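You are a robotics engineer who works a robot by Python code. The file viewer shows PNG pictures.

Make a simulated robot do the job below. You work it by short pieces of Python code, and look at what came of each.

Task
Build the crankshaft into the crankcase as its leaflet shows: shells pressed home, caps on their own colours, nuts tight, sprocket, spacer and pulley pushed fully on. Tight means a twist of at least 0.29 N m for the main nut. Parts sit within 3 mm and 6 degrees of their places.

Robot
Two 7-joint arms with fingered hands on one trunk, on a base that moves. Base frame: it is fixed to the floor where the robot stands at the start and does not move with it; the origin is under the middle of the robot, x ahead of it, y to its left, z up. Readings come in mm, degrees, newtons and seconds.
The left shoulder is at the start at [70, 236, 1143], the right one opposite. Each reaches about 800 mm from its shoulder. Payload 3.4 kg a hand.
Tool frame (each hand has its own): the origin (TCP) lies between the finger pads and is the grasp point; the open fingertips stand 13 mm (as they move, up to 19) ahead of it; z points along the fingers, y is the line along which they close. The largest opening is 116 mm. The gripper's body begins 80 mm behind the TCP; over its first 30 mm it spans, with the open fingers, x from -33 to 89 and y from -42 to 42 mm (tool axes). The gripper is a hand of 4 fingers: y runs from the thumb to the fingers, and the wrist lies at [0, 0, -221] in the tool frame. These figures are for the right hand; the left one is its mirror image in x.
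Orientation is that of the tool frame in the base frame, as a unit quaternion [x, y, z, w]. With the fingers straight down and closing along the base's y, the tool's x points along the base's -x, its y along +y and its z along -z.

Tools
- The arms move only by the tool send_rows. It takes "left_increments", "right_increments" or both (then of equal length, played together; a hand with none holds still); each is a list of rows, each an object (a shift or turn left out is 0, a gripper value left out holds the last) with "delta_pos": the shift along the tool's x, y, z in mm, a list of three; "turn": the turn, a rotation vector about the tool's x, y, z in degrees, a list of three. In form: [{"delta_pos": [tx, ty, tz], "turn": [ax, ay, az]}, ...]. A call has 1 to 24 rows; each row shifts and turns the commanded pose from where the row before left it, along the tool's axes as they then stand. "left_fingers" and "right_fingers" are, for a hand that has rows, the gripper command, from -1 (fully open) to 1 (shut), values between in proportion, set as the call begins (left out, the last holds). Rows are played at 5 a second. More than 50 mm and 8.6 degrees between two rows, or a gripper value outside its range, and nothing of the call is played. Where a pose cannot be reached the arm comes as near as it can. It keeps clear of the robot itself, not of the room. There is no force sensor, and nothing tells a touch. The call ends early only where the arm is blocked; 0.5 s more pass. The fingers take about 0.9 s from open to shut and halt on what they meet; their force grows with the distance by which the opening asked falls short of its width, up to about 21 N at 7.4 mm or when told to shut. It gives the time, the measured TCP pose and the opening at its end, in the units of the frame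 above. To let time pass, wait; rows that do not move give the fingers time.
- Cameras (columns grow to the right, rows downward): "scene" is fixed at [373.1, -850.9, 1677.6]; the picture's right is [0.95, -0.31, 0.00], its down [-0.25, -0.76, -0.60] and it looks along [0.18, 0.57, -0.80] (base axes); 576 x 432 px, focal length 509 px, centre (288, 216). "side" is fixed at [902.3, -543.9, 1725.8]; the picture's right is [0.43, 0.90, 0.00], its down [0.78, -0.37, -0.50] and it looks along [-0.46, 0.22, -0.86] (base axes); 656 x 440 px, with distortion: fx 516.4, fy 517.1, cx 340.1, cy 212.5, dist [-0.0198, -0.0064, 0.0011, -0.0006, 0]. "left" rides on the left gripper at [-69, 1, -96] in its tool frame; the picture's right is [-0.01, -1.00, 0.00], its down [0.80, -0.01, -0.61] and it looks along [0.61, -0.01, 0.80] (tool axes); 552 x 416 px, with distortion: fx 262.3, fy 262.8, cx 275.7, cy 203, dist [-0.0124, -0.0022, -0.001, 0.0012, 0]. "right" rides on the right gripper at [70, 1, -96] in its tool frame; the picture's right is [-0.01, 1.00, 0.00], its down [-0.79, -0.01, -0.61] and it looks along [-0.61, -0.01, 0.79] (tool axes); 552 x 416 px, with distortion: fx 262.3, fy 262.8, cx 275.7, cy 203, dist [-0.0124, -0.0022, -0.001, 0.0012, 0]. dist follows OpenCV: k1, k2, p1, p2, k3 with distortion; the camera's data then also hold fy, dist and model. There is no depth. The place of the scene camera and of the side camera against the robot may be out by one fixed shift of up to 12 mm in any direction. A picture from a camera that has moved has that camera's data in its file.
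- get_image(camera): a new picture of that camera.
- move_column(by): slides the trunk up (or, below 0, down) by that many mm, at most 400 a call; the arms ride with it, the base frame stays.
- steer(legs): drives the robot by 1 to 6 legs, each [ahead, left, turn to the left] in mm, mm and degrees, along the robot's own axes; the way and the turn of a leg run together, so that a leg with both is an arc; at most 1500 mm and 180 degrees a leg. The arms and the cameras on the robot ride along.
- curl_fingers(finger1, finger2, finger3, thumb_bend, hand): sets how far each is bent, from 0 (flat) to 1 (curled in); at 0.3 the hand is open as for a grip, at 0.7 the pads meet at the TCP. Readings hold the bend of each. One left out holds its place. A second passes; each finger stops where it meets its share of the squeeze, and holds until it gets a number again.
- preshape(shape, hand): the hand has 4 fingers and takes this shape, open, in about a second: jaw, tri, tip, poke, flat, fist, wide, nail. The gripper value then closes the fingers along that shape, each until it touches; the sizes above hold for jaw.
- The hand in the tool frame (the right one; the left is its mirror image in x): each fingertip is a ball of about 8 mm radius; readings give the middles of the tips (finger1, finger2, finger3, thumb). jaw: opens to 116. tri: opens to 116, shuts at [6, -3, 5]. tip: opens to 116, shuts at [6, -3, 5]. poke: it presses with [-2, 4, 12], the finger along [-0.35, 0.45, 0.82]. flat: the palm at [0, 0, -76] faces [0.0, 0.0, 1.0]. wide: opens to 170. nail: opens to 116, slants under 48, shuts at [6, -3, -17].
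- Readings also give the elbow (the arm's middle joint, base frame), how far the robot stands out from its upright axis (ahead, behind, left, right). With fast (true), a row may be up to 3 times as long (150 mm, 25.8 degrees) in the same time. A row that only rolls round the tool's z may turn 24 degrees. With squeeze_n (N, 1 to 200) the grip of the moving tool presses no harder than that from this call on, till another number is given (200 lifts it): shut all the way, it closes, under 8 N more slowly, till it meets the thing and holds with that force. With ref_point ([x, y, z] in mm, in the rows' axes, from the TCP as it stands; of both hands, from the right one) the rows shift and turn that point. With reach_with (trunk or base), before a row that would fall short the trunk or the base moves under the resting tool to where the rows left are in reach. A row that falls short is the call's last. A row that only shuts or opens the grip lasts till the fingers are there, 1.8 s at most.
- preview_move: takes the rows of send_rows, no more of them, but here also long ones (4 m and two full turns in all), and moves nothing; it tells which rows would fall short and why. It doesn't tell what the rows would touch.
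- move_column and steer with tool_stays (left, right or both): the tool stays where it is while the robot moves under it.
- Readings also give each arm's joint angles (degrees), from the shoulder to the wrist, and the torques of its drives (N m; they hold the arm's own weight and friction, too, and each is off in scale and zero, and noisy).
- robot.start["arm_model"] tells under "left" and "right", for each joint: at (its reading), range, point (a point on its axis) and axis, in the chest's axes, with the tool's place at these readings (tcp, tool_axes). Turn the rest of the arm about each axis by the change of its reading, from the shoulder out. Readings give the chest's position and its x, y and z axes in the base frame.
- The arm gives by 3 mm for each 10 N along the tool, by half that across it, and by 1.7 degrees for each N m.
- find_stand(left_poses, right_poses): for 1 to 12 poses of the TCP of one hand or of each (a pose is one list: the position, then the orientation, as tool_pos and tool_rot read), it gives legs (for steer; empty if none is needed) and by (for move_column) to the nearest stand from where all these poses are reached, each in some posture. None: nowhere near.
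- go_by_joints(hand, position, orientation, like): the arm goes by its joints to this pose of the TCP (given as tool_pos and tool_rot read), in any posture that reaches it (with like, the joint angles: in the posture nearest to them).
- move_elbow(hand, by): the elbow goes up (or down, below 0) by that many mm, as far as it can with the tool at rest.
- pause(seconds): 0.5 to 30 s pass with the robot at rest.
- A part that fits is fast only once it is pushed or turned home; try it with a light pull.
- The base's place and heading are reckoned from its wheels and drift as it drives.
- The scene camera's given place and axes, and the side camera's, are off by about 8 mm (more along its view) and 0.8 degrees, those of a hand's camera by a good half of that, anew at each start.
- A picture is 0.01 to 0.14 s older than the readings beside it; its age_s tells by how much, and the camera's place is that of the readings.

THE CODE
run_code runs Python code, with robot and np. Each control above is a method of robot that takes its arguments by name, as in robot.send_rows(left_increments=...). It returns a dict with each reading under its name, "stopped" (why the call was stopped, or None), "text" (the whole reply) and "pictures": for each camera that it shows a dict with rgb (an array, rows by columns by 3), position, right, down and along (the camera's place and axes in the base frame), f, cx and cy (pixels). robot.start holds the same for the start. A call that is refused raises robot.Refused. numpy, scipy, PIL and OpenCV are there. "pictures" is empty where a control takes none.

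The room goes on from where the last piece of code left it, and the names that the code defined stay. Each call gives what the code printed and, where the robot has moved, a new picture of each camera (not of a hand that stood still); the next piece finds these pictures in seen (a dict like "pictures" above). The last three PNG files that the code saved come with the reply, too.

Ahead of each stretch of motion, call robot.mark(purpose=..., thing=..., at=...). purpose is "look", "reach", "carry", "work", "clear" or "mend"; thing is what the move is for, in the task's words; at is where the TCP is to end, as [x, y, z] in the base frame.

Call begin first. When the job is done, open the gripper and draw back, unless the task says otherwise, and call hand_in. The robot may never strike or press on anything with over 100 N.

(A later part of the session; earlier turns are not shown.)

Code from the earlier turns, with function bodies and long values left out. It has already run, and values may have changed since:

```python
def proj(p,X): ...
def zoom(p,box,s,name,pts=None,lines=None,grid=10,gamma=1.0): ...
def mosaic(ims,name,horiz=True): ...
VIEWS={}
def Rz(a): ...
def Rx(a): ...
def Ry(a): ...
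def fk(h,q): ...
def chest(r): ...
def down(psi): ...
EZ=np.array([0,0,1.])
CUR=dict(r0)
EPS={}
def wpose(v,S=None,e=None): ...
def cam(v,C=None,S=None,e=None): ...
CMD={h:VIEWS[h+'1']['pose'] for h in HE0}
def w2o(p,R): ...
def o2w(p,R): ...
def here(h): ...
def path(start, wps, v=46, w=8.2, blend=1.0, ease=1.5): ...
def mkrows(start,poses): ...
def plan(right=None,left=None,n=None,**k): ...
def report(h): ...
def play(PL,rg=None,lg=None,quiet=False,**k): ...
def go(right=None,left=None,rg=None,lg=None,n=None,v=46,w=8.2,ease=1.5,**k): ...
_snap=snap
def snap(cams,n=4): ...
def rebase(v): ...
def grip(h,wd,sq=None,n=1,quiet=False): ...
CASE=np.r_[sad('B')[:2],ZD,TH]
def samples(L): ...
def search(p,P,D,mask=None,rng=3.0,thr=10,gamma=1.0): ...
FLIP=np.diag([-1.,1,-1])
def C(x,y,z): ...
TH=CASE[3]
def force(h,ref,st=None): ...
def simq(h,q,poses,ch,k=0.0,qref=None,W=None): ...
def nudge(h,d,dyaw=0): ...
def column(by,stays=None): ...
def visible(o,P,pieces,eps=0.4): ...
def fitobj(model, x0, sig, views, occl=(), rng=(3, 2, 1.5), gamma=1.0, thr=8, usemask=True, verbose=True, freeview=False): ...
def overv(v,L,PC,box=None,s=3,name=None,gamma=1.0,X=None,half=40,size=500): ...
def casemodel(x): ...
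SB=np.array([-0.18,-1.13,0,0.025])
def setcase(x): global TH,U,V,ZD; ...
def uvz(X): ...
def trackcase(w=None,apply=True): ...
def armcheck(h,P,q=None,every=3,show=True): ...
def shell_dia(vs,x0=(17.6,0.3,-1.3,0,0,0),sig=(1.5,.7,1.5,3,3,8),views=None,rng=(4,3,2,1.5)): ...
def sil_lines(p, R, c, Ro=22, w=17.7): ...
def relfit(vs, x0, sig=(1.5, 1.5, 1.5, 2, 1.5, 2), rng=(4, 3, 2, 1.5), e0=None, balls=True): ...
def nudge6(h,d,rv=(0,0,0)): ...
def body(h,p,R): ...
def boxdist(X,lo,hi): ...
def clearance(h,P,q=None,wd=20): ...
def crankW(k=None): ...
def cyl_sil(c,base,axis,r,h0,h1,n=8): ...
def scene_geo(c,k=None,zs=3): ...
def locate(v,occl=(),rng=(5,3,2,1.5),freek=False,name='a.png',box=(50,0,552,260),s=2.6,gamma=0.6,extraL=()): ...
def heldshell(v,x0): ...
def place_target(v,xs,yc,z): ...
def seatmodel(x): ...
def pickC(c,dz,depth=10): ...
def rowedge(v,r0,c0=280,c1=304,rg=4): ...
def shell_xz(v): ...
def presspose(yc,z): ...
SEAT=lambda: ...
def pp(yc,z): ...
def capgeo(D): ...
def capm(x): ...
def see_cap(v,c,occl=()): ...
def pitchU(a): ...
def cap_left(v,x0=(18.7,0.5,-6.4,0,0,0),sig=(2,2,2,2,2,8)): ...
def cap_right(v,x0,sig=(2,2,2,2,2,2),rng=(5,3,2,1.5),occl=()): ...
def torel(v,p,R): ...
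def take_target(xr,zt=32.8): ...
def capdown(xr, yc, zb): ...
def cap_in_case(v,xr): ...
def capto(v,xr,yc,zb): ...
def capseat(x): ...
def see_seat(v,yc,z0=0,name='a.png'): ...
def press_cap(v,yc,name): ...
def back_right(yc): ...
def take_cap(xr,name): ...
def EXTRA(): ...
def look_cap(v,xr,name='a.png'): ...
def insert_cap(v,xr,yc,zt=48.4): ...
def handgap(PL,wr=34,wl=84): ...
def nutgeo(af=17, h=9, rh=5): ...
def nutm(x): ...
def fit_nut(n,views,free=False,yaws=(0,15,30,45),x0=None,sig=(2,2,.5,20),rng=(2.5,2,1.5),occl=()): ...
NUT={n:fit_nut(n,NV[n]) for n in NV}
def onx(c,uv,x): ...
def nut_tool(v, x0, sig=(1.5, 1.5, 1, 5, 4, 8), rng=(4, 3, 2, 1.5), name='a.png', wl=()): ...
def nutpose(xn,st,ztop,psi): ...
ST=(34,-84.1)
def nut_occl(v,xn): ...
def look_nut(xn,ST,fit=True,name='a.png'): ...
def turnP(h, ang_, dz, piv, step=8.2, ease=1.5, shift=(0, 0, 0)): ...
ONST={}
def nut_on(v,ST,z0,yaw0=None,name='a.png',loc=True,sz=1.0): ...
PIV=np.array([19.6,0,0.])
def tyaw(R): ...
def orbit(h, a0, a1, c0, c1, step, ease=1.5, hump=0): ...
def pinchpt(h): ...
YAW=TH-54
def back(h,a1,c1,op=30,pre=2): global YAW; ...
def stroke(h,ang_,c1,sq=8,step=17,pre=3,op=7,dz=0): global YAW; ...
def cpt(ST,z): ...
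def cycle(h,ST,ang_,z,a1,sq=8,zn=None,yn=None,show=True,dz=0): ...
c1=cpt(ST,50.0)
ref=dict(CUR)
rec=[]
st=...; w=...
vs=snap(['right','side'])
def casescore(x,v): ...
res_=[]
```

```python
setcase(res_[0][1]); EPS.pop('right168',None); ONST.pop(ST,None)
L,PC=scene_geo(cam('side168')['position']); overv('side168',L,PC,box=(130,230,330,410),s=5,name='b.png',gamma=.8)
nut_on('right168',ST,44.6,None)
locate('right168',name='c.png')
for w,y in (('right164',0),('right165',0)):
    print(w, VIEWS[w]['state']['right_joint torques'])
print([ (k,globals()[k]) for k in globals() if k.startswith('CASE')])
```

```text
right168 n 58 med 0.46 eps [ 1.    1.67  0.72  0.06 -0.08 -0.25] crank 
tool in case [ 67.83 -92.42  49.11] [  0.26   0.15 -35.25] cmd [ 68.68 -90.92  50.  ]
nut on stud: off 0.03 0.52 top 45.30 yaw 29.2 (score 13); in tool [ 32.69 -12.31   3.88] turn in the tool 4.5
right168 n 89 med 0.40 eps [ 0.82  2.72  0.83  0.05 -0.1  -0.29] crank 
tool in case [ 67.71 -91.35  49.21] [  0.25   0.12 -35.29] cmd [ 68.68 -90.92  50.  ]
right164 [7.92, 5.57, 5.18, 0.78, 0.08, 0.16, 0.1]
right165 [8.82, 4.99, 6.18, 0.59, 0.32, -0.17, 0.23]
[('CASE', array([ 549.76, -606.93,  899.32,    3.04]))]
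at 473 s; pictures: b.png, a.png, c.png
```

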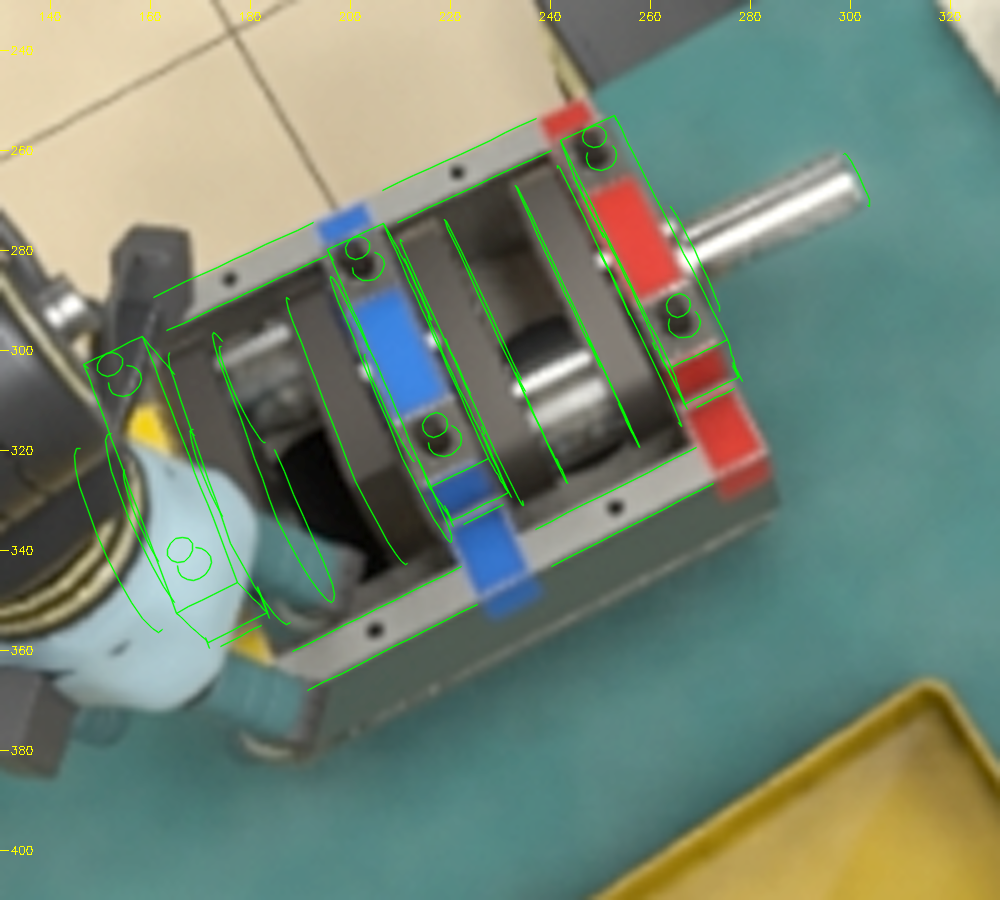

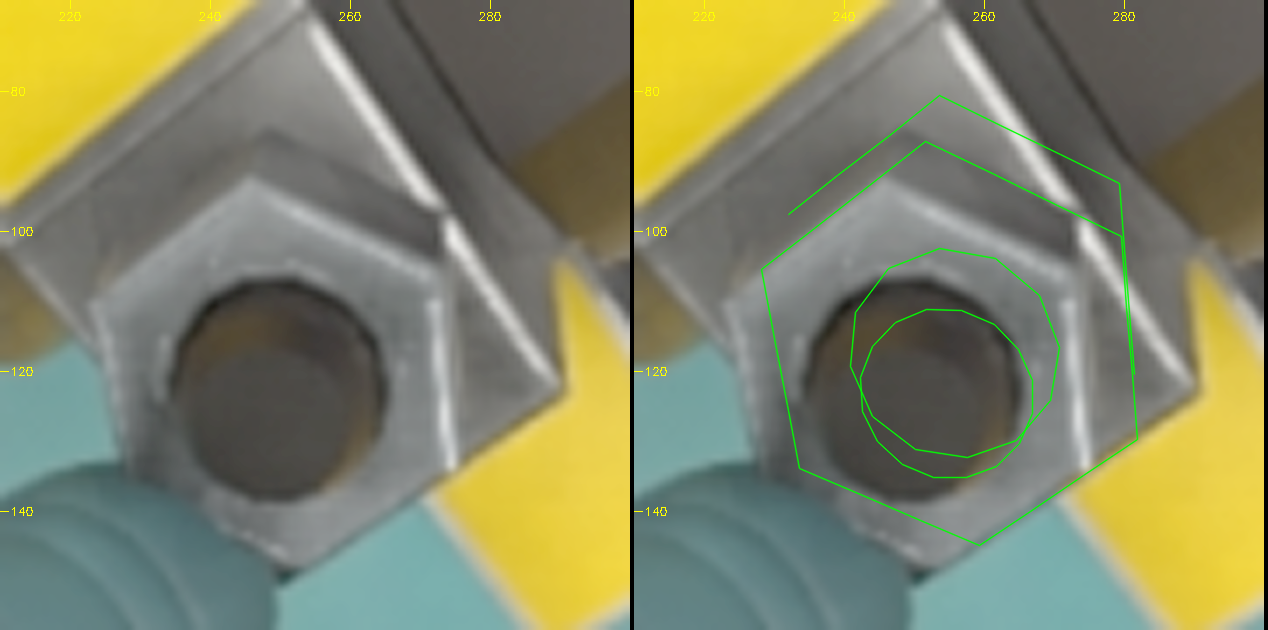

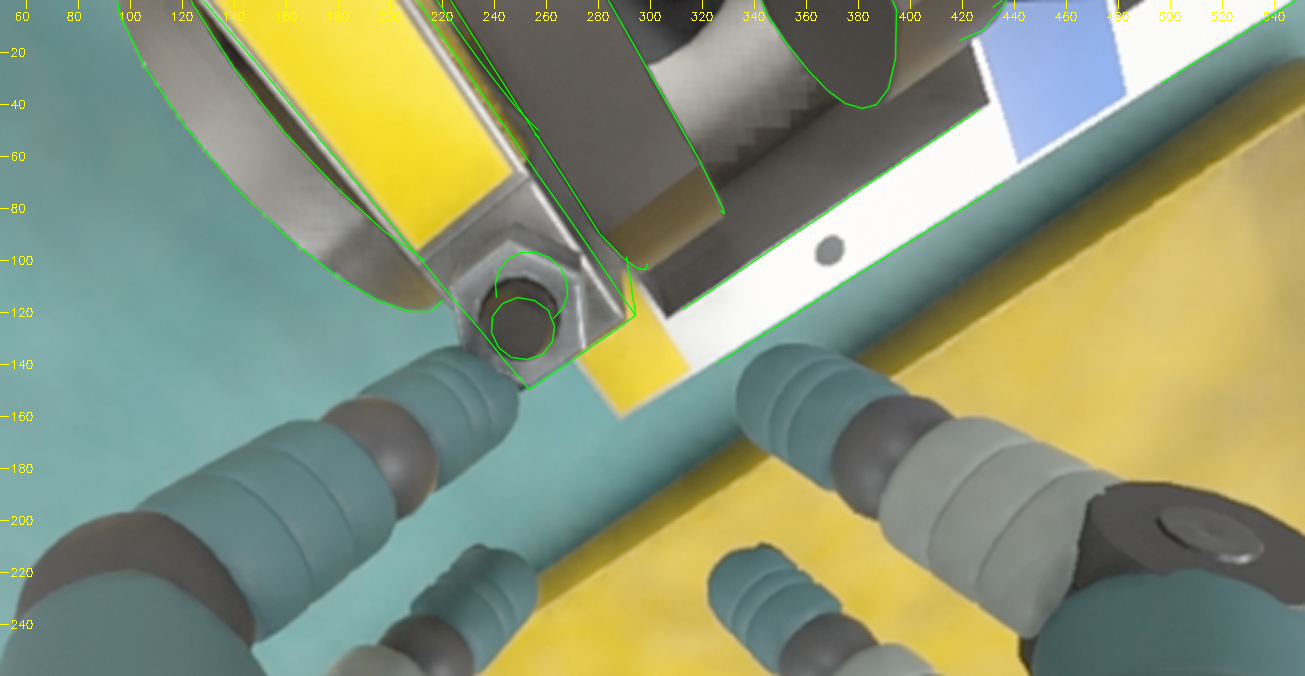

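```python
x0=fitobj(casemodel,np.array([567,-604,899.32,7.4])+SB,[3,3,.01,1],['side0'],verbose=True)-SB; CASE0=x0.copy(); print('case at the start',CASE0,'now',CASE-CASE0)
nut_on('right168',ST,44.8,29,name=None)
print(NUT)
def wrench(h,st=None,ref=None):
    # moment at the wrist in tool axes from the three wrist drives
    st=st or CUR; q=st[h+'_joint angles']; a,b,Jl=fk(h,q); A=np.array([b.T@Jl[i][1] for i in (4,5,6)])
    t=np.array(st[h+'_joint torques'][4:7])-(0 if ref is None else np.array(ref[h+'_joint torques'][4:7]))
    return np.linalg.solve(A,t)
for w in ('right156','right157','right159','right160','right161','right162','right163','right164','right165','right168'): 
    M=wrench('right',VIEWS[w]['state']); Fy=-M[0]/0.225; print(w,M,'Fy %.1f'%Fy,'twist on the nut %.2f'%(M[2]-0.0196*Fy))
def nutgrasp(h,n,psi,z): 
    R=down(psi); return np.r_[NUT[n][:2],z]-R@(PIV*(1 if h=='right' else -1)),R
p,R=here('right'); g=nutgrasp('right','nut3',29.2,826)
wps=[(p+[0,0,45],R),(np.array([630,-430,1000.]),down(0)),(g[0]+[0,-20,70],g[1]),g]
PL=plan(right=wps); clearance('right',PL['right']); armcheck('right',PL['right'],every=4)
print(robot.preview_move(right_increments=mkrows(CMD['right'],PL['right']+[w2o(g[0]-[0,0,23],g[1])]))['text'][:600])
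```

```text
fit [ 566.46 -606.11  899.32    7.44] ['side0 227 0.09']
case at the start [ 566.64 -604.98  899.32    7.42] now [-16.87  -1.94  -0.    -4.38]
right168 n 82 med 0.43 eps [ 0.87  2.9   0.93  0.01 -0.07 -0.28] crank 
tool in case [ 67.76 -91.18  49.32] [  0.21   0.14 -35.28] cmd [ 68.68 -90.92  50.  ]
nut on stud: off -0.08 -0.70 top 45.91 yaw 29.6 (score 20); in tool [ 31.3  -14.34   3.47] turn in the tool 4.9
{'nut1': array([ 577.5, -270. ,  799.5,   28.8]), 'nut2': array([ 650.93, -246.58,  799.5 ,   54.77]), 'nut3': array([ 642.67, -190.97,  799.5 ,   29.24]), 'nut4': array([504.34, -30.32, 799.5 ,  56.8 ]), 'nut5': array([633.04,  95.65, 799.5 ,  30.16]), 'nut6': array([587.32, -58.67, 799.5 ,   5.93])}
right156 [ 0.06 -0.04 -0.  ] Fy -0.3 twist on the nut 0.01
right157 [-0.34  0.16  0.1 ] Fy 1.5 twist on the nut 0.07
right159 [ 0.09  0.01 -0.  ] Fy -0.4 twist on the nut 0.01
right160 [ 0.62 -0.42  0.02] Fy -2.7 twist on the nut 0.07
right161 [-0.06 -0.03  0.01] Fy 0.3 twist on the nut 0.00
right162 [ 0.29 -0.44  0.07] Fy -1.3 twist on the nut 0.10
right163 [-0.01  0.06  0.01] Fy 0.0 twist on the nut 0.01
right164 [-0.1  -0.13  0.1 ] Fy 0.5 twist on the nut 0.09
right165 [ 0.06 -0.3   0.23] Fy -0.3 twist on the nut 0.23
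right168 [-0.25  0.42  0.06] Fy 1.1 twist on the nut 0.04
right 16 case clearance 82 lowest 893 end q [ -66  147   13    2   28 -115  172] margin J1 0
0 [ 60  76 -82  82 -94  69 137] elbow [ 245 -778 1298] wrist [ 529 -768 1185] tcp [ 529 -769  964]
4 [  65   67  -81   97 -101   78  144] elbow [ 284 -760 1289] wrist [ 550 -630 1219] tcp [ 550 -630  997]
8 [  67   41  -84   90 -107   81  142] elbow [ 370 -674 1257] wrist [ 581 -462 1200] tcp [ 582 -462  979]
12 [  65    2  -88   46 -109   73  118] elbow [ 406 -499 1224] wrist [ 622 -307 1127] tcp [ 622 -307  906]
15 [ -66  147   13    2   28 -115  172] elbow [ 384 -661 1410] wrist [ 611 -826 1529] tcp [ 416 -892 1611]
right hand would fall short: row 15, 16, 17 (row 15: the arm is stretched; short by 32.0 mm and 0.0 degrees; the last pose is in reach with the trunk moved by -100.0 mm; with reach_with the robot looks for a place from which the rows are in reach)
right fingertips at the last pose, as now bent (base frame): [[626.0, -168.0, 800.0], [659.0, -148.0, 800.0], [682.0, -188.0, 799.0], [650.0, -208.0, 800.0]]
at 473 s; pictures: scene, side
```

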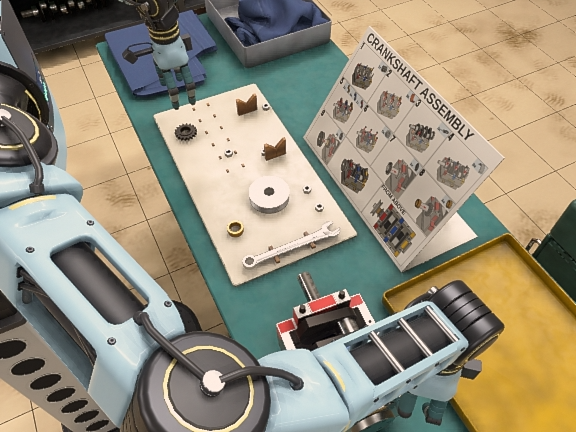

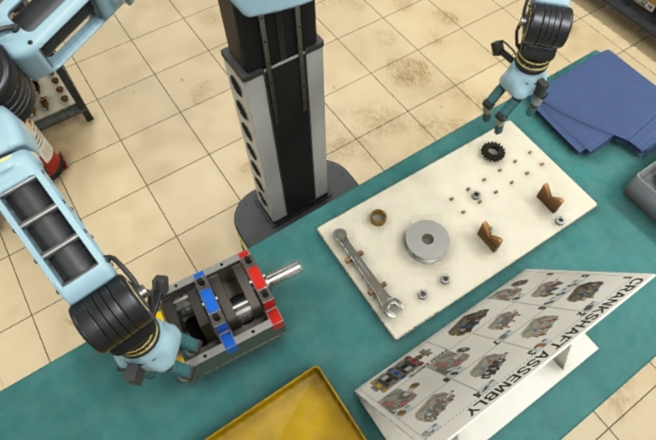

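```python
print(CUR['left_joint angles'],CUR['right_elbow'] if 'right_elbow' in CUR else [k for k in CUR])
def simtrunk(h,q,pose_,dz,n=10):
    ch=chest(CUR)
    for i in range(n): q=simq(h,q,[pose_],(ch[0]+EZ*dz*(i+1)/n,ch[1]))[-1]
    return q,(ch[0]+EZ*dz,ch[1])
p,R=here('right'); up=w2o(p+[0,0,45],R)
for dz in (-110,-140):
    q=simq('right',CUR['right_joint angles'],[up],chest(CUR))[-1]; q,ch=simtrunk('right',q,up,dz); print(dz,q.round())
    f,N=path(up,[w2o(np.array([630,-430,1000.]),down(0)),w2o(g[0]+[0,-20,70],g[1]),w2o(g[0]-[0,0,23],g[1])]); P=[f((i+1)/N) for i in range(N)]
    Q=simq('right',q,P,ch); print(Q[-1].round())
    f,N=path(P[-1],[w2o(g[0]+[0,0,80],down(60)),w2o(np.array([600,-430,1010.]),down(130)),w2o(C(-34,-84,90),down(246))]); P=[f((i+1)/N) for i in range(N)]
    Q=simq('right',Q[-1],P,ch); 
    for qq in Q[::5]+[Q[-1]]: print('  ',qq.round(),uvz(o2w(ch[0]+ch[1]@fk('right',qq)[2][3][0],np.eye(3))[0]).round())
```

```text
[23.5, 70.3, -54.1, 119.4, -120.8, 75.2, 135.7] [348.7, -737.6, 1294.3]
-110 [ 73.  83. -73.  91. -92.  89. 139.]
[  66.  -12.  -87.   25. -108.   72.  109.]
   [  67.  -10.  -87.   30. -108.   74.  108.] [ 400. -441. 1127.]
   [  77.   12.  -85.   67. -103.   87.   82.] [ 425. -544. 1169.]
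   [ 81.  44. -83. 101. -96.  92.  42.] [ 375. -687. 1199.]
   [ 81.  68. -81. 115. -92.  92.  -9.] [ 291. -760. 1216.]
   [ 80.  86. -81. 119. -91.  89. -63.] [ 209. -790. 1226.]
   [  78.  101.  -83.  117.  -90.   85. -121.] [ 139. -795. 1239.]
   [  78.  104.  -84.  116.  -90.   84. -136.] [ 126. -793. 1241.]
-140 [ 75.  82. -71.  91. -92.  94. 139.]
[  69.   -7.  -87.   37. -108.   76.  114.]
   [  69.   -6.  -87.   39. -107.   78.  112.] [ 410. -462. 1107.]
   [  79.   12.  -84.   69. -101.   90.   83.] [ 427. -546. 1152.]
   [ 83.  44. -80. 101. -94.  96.  42.] [ 376. -686. 1178.]
   [ 83.  67. -77. 115. -90.  97.  -9.] [ 293. -760. 1191.]
   [ 81.  86. -77. 119. -89.  94. -63.] [ 210. -790. 1199.]
   [  80.  101.  -79.  117.  -88.   90. -121.] [ 138. -794. 1210.]
   [  80.  104.  -80.  116.  -88.   89. -136.] [ 124. -793. 1213.]
at 473 s; pictures: none, as the robot has not moved
```

```python
p,R=here('right')
robot.mark(purpose='clear',thing='main nut on the yellow cap',at=[float(x) for x in w2o(p+[0,0,50],R)[0]])
go(right=[(p+[1,0,12],R,12),(p+[0,0,50],R)],rg=28,squeeze_n=5)
g=nutgrasp('right','nut3',29.2,826)
robot.mark(purpose='reach',thing='second main nut',at=[float(x) for x in w2o(*g)[0]])
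column(-140,'both'); report('right'); report('left')
wps=[(np.array([630,-430,1000.]),down(0)),(g[0]+[0,-20,70],g[1]),(g[0],g[1],25)]
PL=plan(right=wps); clearance('right',PL['right'])
print(robot.preview_move(right_increments=mkrows(CMD['right'],PL['right']+[w2o(g[0]-[0,0,23],g[1])]))['text'][:300])
```

```text
right t 474.2 w [ 622.31 -694.    999.  ] meas-cmd [-0.87  0.06 -0.32] [0.14 0.08 0.5 ] grip 27.9 
   q [62.7, 79.3, -79.1, 86.8, -94.0, 73.8, 137.8] tq [8.73, 5.17, 5.96, 0.19, 0.1, 0.11, -0.02] chest z 1340.2
right t 476.9 w [ 622.81 -693.71 1000.  ] meas-cmd [-0.37  0.36  0.68] [0.14 0.08 0.5 ] grip 27.9 
   q [78.9, 83.0, -73.8, 91.3, -91.0, 95.1, 138.4] tq [8.27, 2.1, 5.98, 0.27, 0.08, 0.09, 0.03] chest z 1199.9
left t 476.9 w [423.85  65.39 928.8 ] meas-cmd [ 0.16 -3.21 -1.2 ] [-0.24  0.1   0.07] grip 69.9 
   q [35.7, 79.7, -43.7, 132.0, -101.1, 89.9, 138.0] tq [4.02, 8.26, 4.54, 1.53, 0.05, 0.03, 0.0] chest z 1199.9
right 16 case clearance 117 lowest 893 end q [  71   -4  -88   43 -105   79  117] margin J6 17
every row is in reach
right fingertips at the last pose, as now bent (base frame): [[626.0, -168.0, 799.0], [659.0, -149.0, 799.0], [681.0, -185.0, 799.0], [649.0, -205.0, 798.0]]
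at 477 s; pictures: scene, right, side
```

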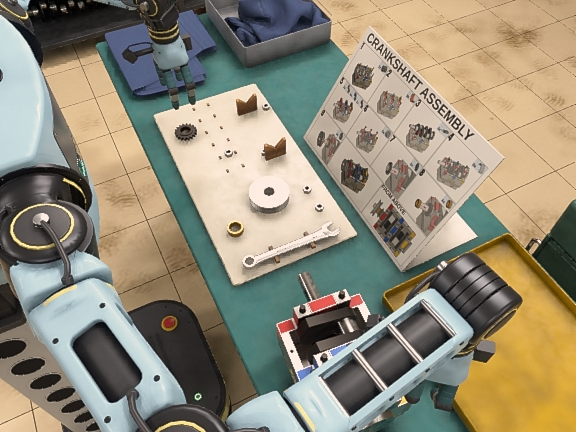

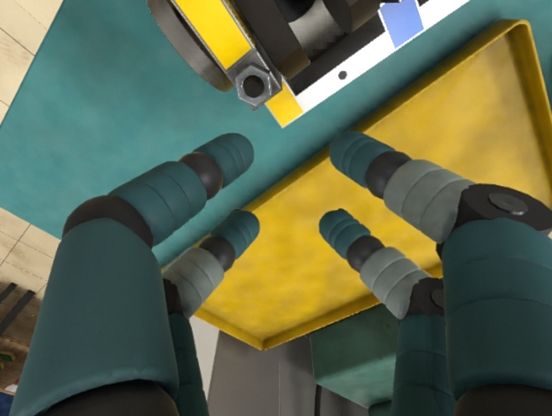

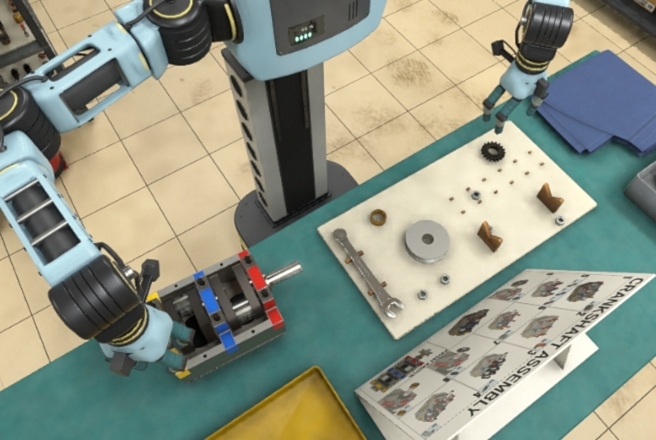

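```python
play(PL)
def see_nut(h,n,name='a.png'):
    v=snap([h])[0]; x=fit_nut(n,[v],yaws=(NUT[n][3],),x0=NUT[n][:3],sig=(3,3,.01,8),rng=(6,4,2,1.5))
    tp,tR=wpose(v); d=tR.T@(x[:3]-tp); dy=(x[3]-tyaw(tR)+30)%60-30; print('nut',x,'in tool',d,'turn %.1f'%dy)
    L,PC=nutm(x); overv(v,L,PC,box=(180,50,380,220),s=4,name=name,gamma=.8); return x,d,dy
x,d,dy=see_nut('right','nut3')
```

```text
right t 481.4 w [ 653.63 -181.46  826.  ] meas-cmd [-6.15 -0.13  0.  ] [0.   0.   0.34] grip 27.9 
   q [71.0, -1.6, -87.3, 47.8, -106.5, 79.6, 119.4] tq [14.43, -0.77, 4.12, 2.0, 0.08, 0.05, 0.02] chest z 1198.2
views ['right169']
nut [ 641.52 -190.93  799.5    28.64] in tool [15.37 -1.94 26.29] turn -0.8
at 481 s; pictures: scene, right, side, a.png
```

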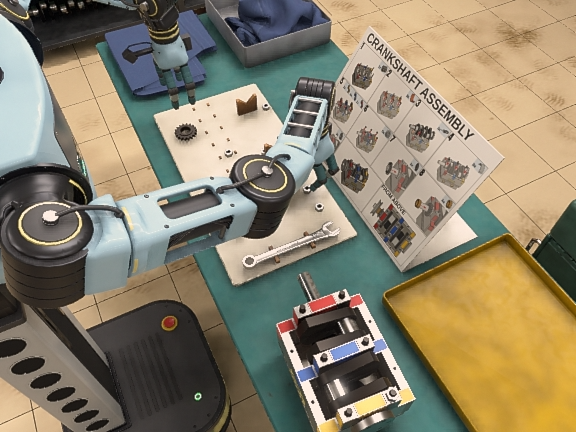

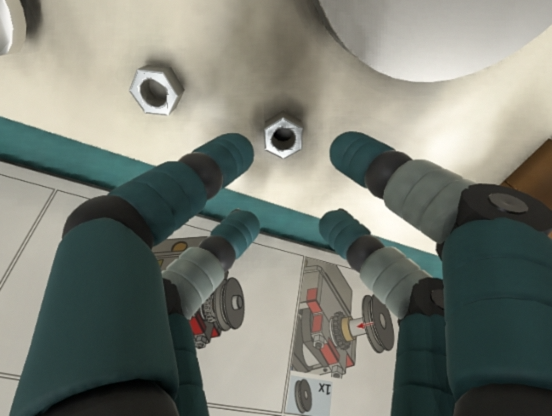

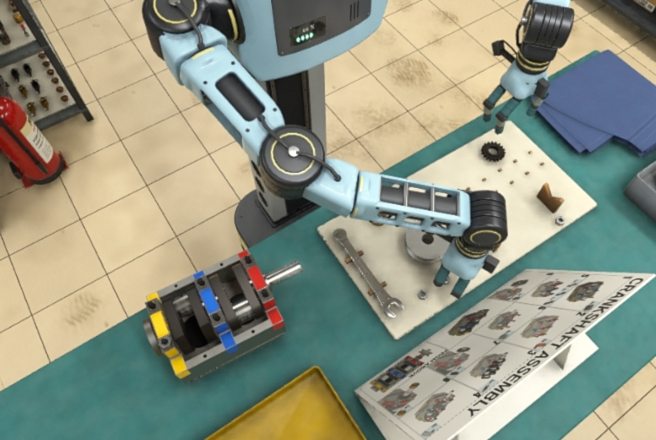

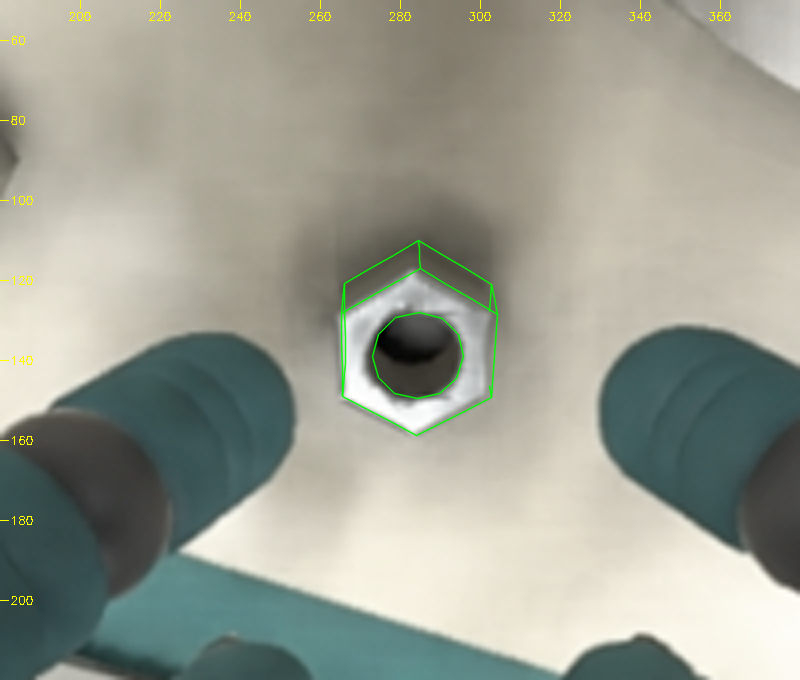

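```python
rebase('right169'); ref=dict(CUR)
p,R=here('right'); R2=down(x[3]); t=np.r_[x[:2],803.5]-R2@PIV
go(right=[(t+[0,0,11],R2,12),(t,R2,7)]); force('right',ref)
x2,d,dy=see_nut('right','nut3'); print(CUR['right_fingertips'])
```

```text
right t 482.7 w [ 659.43 -181.83  803.9 ] meas-cmd [ 0.71 -0.28  0.4 ] [-0.14  0.08  0.17] grip 27.9 
   q [69.3, -5.2, -87.8, 39.8, -106.6, 76.9, 115.8] tq [13.69, -1.73, 3.39, 1.33, 0.0, -0.04, -0.01] chest z 1198.2
   push on the world F [ 5.12  4.99 -4.63] M [-1.09  1.    0.02]
views ['right170']
nut [ 642.06 -190.56  799.5    30.72] in tool [20.15  1.16  5.15] turn 1.8
[[18.7, 22.3, 4.8], [-18.8, 20.6, 5.0], [-19.3, -21.2, 5.0], [17.5, -22.7, 5.7]]
at 483 s; pictures: scene, right, side, a.png
```

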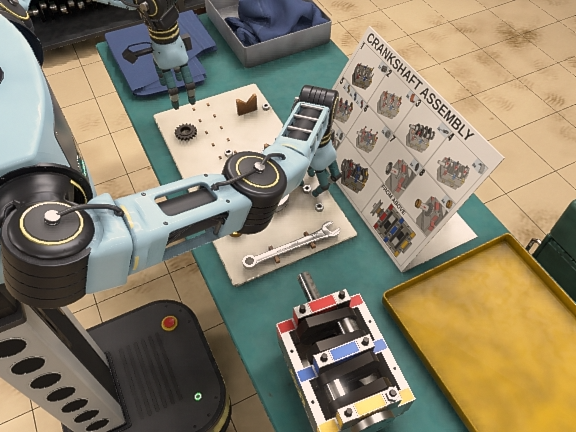

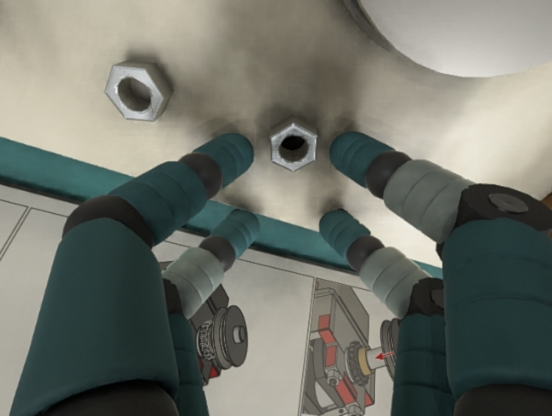

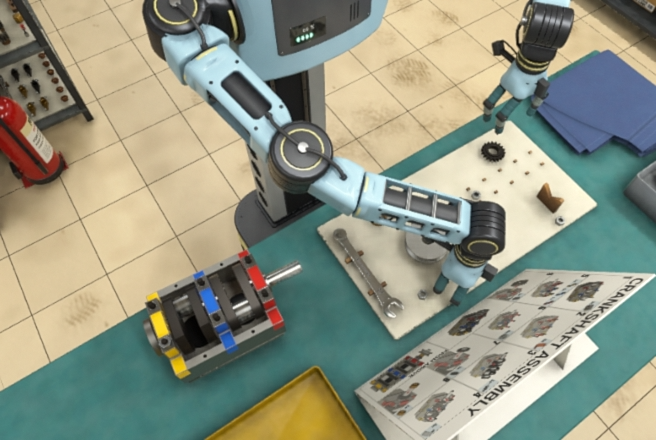

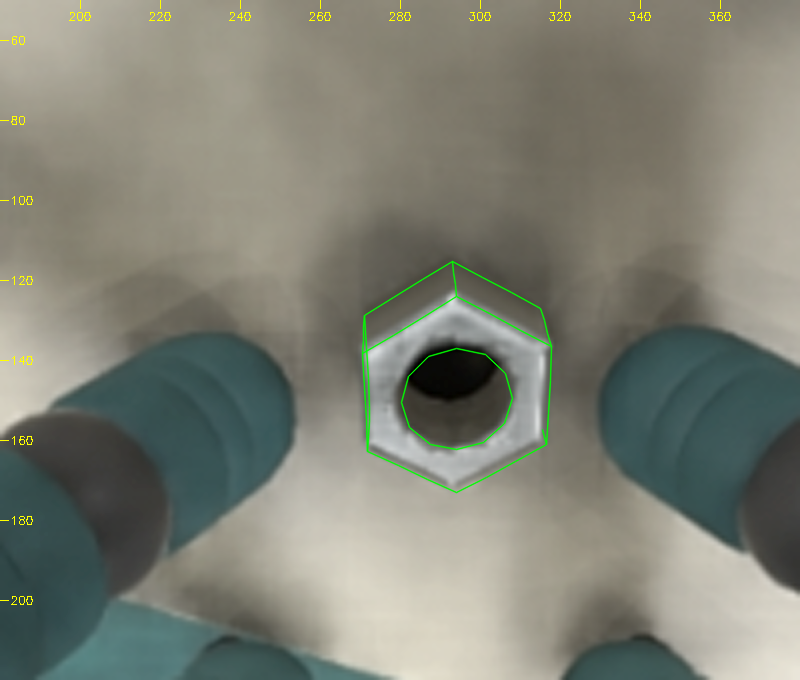

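```python
go(right=[nudge('right',[0.4,0.5,1.6])],n=1)
grip('right',7,sq=5,n=2)
robot.mark(purpose='carry',thing='second main nut',at=[float(x) for x in w2o(C(-34,-84.1,66),down(0))[0]])
p,R=here('right'); go(right=[(p+[0,0,24],R,8)])
v=snap(['right'])[0]; xn=nut_tool(v,[20,0,3.6,0,0,0],sig=(1.5,1.5,.4,5,3,4)); print(CUR['right_fingertips'])
```

```text
right t 483.2 w [ 659.73 -181.34  803.4 ] meas-cmd [ 1.6  -0.02  1.5 ] [-0.11 -0.03  0.17] grip 28.0 
   q [69.2, -5.3, -87.8, 39.6, -106.7, 76.8, 115.8] tq [11.62, -2.26, 2.7, 2.05, 0.34, 0.06, 0.06] chest z 1198.3
right t 484.2 w [ 659.22 -182.13  801.8 ] meas-cmd [ 1.1  -0.82 -0.1 ] [-0.14  0.08  0.28] grip 16.8 
   q [69.2, -5.5, -87.8, 39.3, -106.7, 76.8, 115.7] tq [13.65, -2.1, 3.39, 1.35, 0.08, -0.08, 0.01] chest z 1198.2
   tips [[19.4, 14.2, 3.5], [-19.6, 8.3, 2.5], [-19.1, -7.8, 2.6], [17.4, -16.0, 4.3]]
right t 485.9 w [ 659.41 -183.03  826.2 ] meas-cmd [ 1.3  -1.72  0.3 ] [-0.14  0.08  0.28] grip 16.5 
   q [71.3, -2.5, -87.1, 45.5, -106.1, 79.6, 118.3] tq [14.67, -1.43, 4.05, 1.54, 0.1, 0.01, -0.01] chest z 1198.2
views ['right171']
nut in tool [20.07 -0.51  3.54  0.98  0.74  4.35] n 24
[[19.4, 14.2, 3.5], [-19.6, 8.3, 2.5], [-19.1, -7.8, 2.6], [17.4, -16.0, 4.3]]
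at 486 s; pictures: scene, right, side, a.png
```

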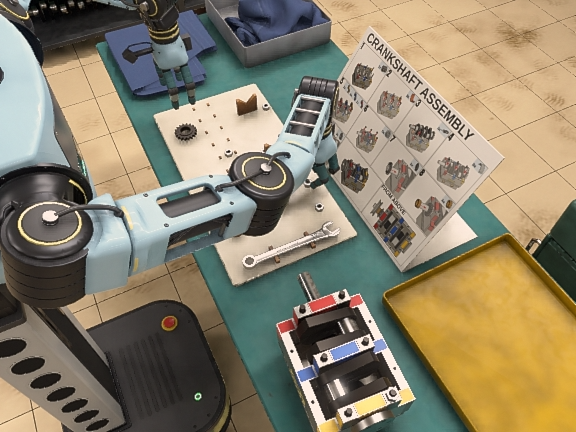

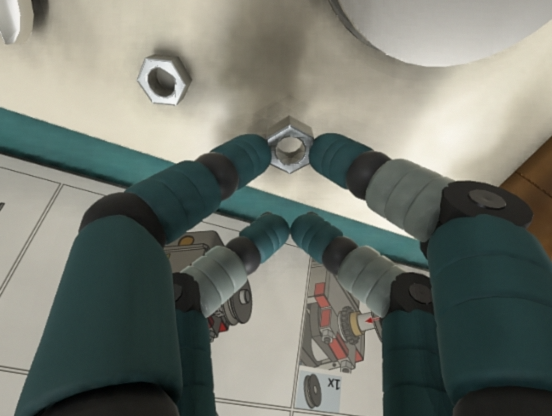

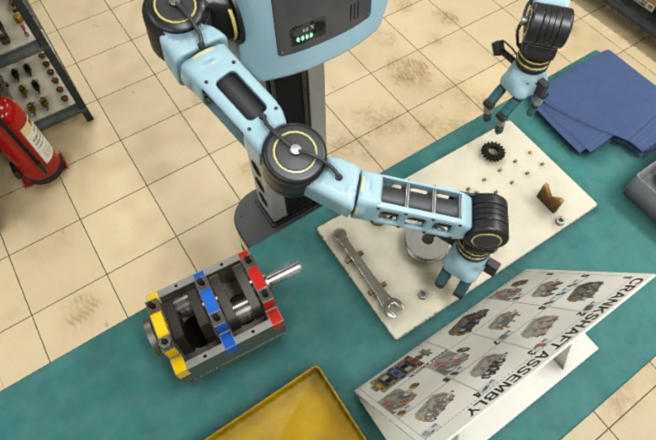

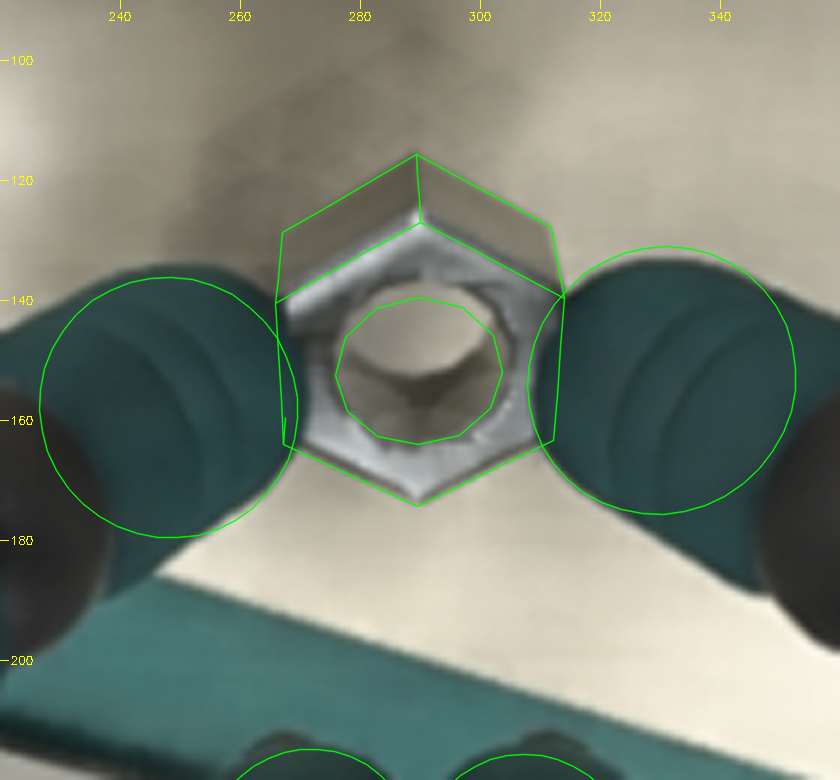

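```python
ONST[(34,-84.1)]=(44.8,29.5)
ST=(-34,-84.1); trackcase(); YAW=TH+252
p,R=here('right'); hv=nutpose(xn,ST,63,YAW)
wps=[(p+[-15,-25,75],down(55)),(np.array([600,-430,1005.]),down(130)),(hv[0]+[15,40,40],down(YAW-35)),(hv[0]+[0,0,12],hv[1]),(hv[0],hv[1],10)]
PL=plan(right=wps,w=11); Q=clearance('right',PL['right'])
robot.mark(purpose='carry',thing='second main nut',at=[float(x) for x in PL['right'][-1][0]])
play(PL,fast=True)
v,xn=look_nut(xn,ST)
```

```text
views ['side172']
case moved [ 0.05 -0.59 -0.    0.05]
right 24 case clearance 82 lowest 903 end q [  80  106  -84  113  -89   85 -149] margin J6 18
right t 492.2 w [ 517.45 -713.37  965.2 ] meas-cmd [ 1.73 -0.5  -0.66] [ 0.07 -0.09  0.12] grip 16.3 
   q [77.5, 105.9, -81.9, 113.6, -88.3, 84.8, -149.1] tq [4.25, 3.28, 6.19, 0.34, 0.12, 0.06, 0.07] chest z 1198.5
views ['right173']
nut in tool [20.82 -0.44  3.51  1.62  0.84  1.11] n 36
right173 n 120 med 0.67 eps [ 0.92  2.27 -0.9  -0.09  0.02  0.27] crank 
tool in case [ -36.81 -101.37   65.5 ] [   0.13    0.07 -107.56] cmd [ -39.72 -103.35   66.54]
nut top in case [-30.95 -81.38  62.04] bottom [-30.76 -81.24  53.04]
at 492 s; pictures: scene, right, side, a.png
```

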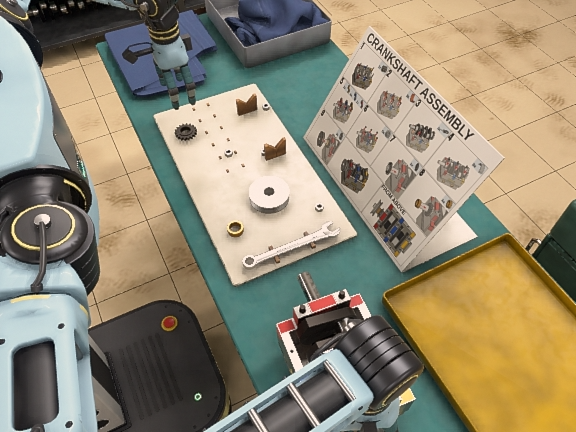

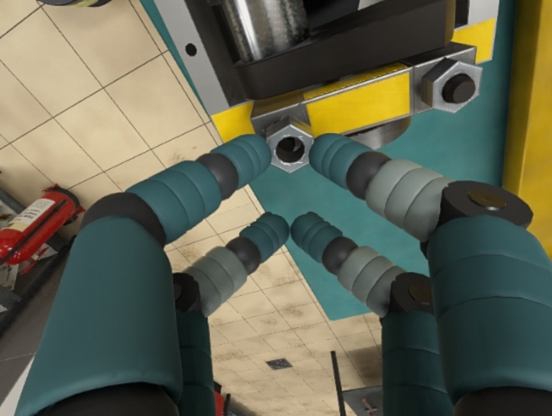

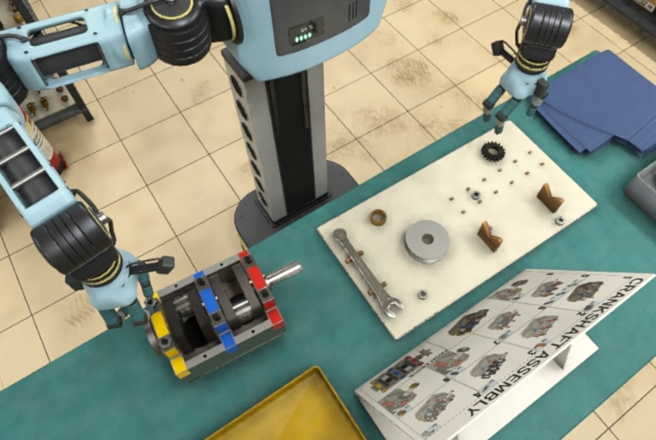

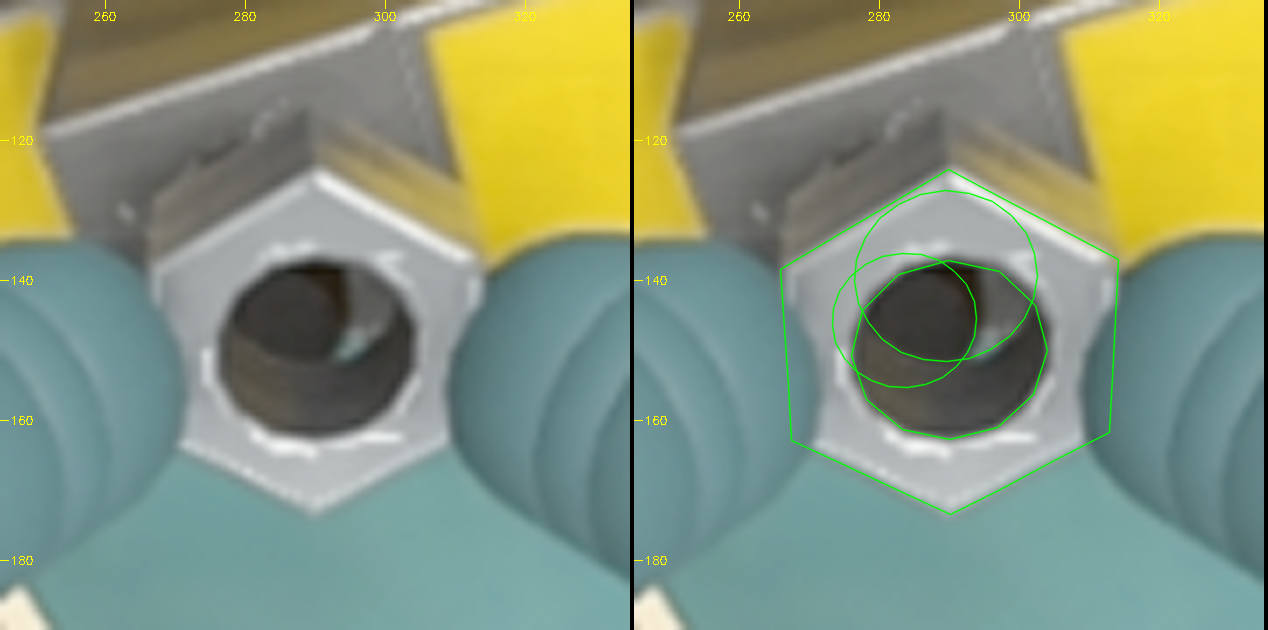

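```python
def nutbot(v,xn):
    tp,tR=wpose(v); R=tR@FLIP@Ry(xn[5])@Rx(xn[4])@Rz(xn[3]); return tp+tR@xn[:3]-R[:,2]*9.3
def centre(h,v,xn,ST,zb=51.8,oy=-0.4):
    d=C(ST[0],ST[1]+oy,zb)-nutbot(v,xn); print('shift',Rz(TH).T@d); p,R=here(h); go(**{h:[(p+d,R,10)]})
centre('right',v,xn,ST)
v,xn=look_nut(xn,ST)
```

```text
shift [-3.25 -3.26 -0.94]
right t 492.8 w [ 516.   -717.25  965.2 ] meas-cmd [ 3.36 -0.93  0.28] [ 0.21 -0.27  0.12] grip 16.3 
   q [77.4, 106.5, -82.0, 113.4, -88.2, 84.6, -150.0] tq [3.37, 3.36, 6.03, -0.17, 0.07, -0.02, -0.02] chest z 1198.5
views ['right174']
nut in tool [20.83 -0.46  3.5   1.4   0.69  1.22] n 34
right174 n 120 med 0.60 eps [ 0.73  1.89 -1.41 -0.07  0.09  0.39] crank 
tool in case [ -39.37 -105.46   64.95] [   0.27    0.14 -107.46] cmd [ -42.96 -106.61   65.6 ]
nut top in case [-33.56 -85.44  61.54] bottom [-33.38 -85.25  52.55]
at 493 s; pictures: scene, right, side, a.png
```

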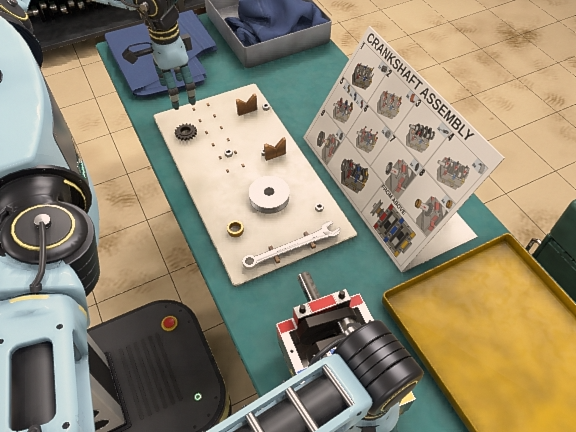

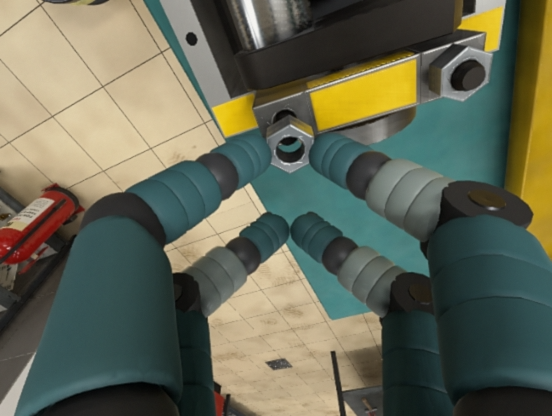

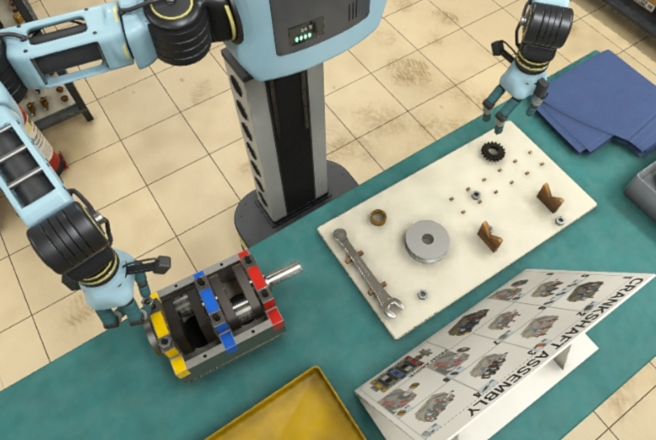

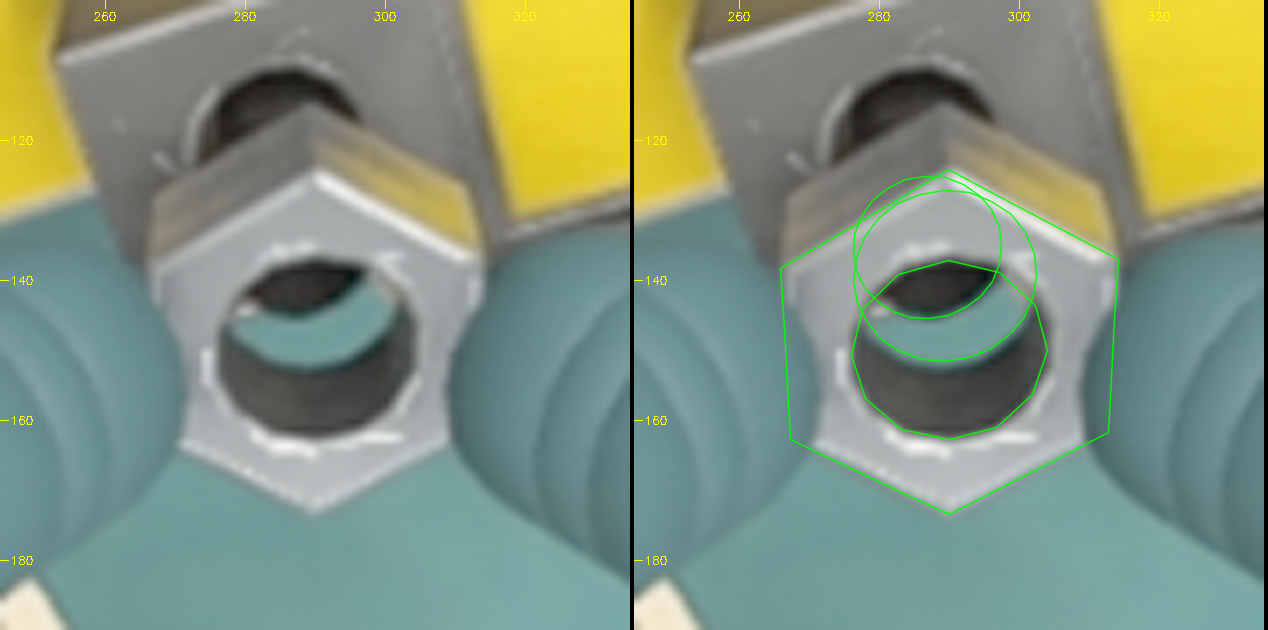

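```python
d=C(ST[0],ST[1],52)-nutbot(v,xn); d[2]=0; p,R=here('right'); ref=dict(CUR)
go(right=[(p+d*1.1+[0,0,-0.5],R,3),(p+d*1.1+[0,0,-3.5],R,2.5)],ease=0.6); print(wrench('right'),CUR['right_fingertips'])
v,xn=look_nut(xn,ST)
```

```text
right t 493.8 w [ 516.13 -715.35  960.4 ] meas-cmd [ 4.23 -0.24 -1.02] [ 0.07 -0.09  0.12] grip 16.3 
   q [77.1, 106.4, -82.3, 113.7, -88.4, 84.0, -149.5] tq [3.28, 3.05, 5.77, 0.11, 0.06, -0.06, -0.03] chest z 1198.5
[-0.02  0.09 -0.03] [[19.4, 14.2, 3.5], [-19.6, 8.3, 2.5], [-19.1, -7.8, 2.6], [17.4, -16.0, 4.3]]
views ['right175']
nut in tool [20.89 -0.45  3.44  1.43  0.4   1.47] n 36
right175 n 115 med 0.51 eps [ 0.26  1.29 -0.38 -0.04  0.07  0.46] crank 
tool in case [ -39.24 -103.58   61.54] [   0.1     0.13 -107.33] cmd [ -43.66 -105.35   62.1 ]
nut top in case [-33.45 -83.5   58.15] bottom [-33.32 -83.27  49.15]
at 494 s; pictures: scene, right, side, a.png
```

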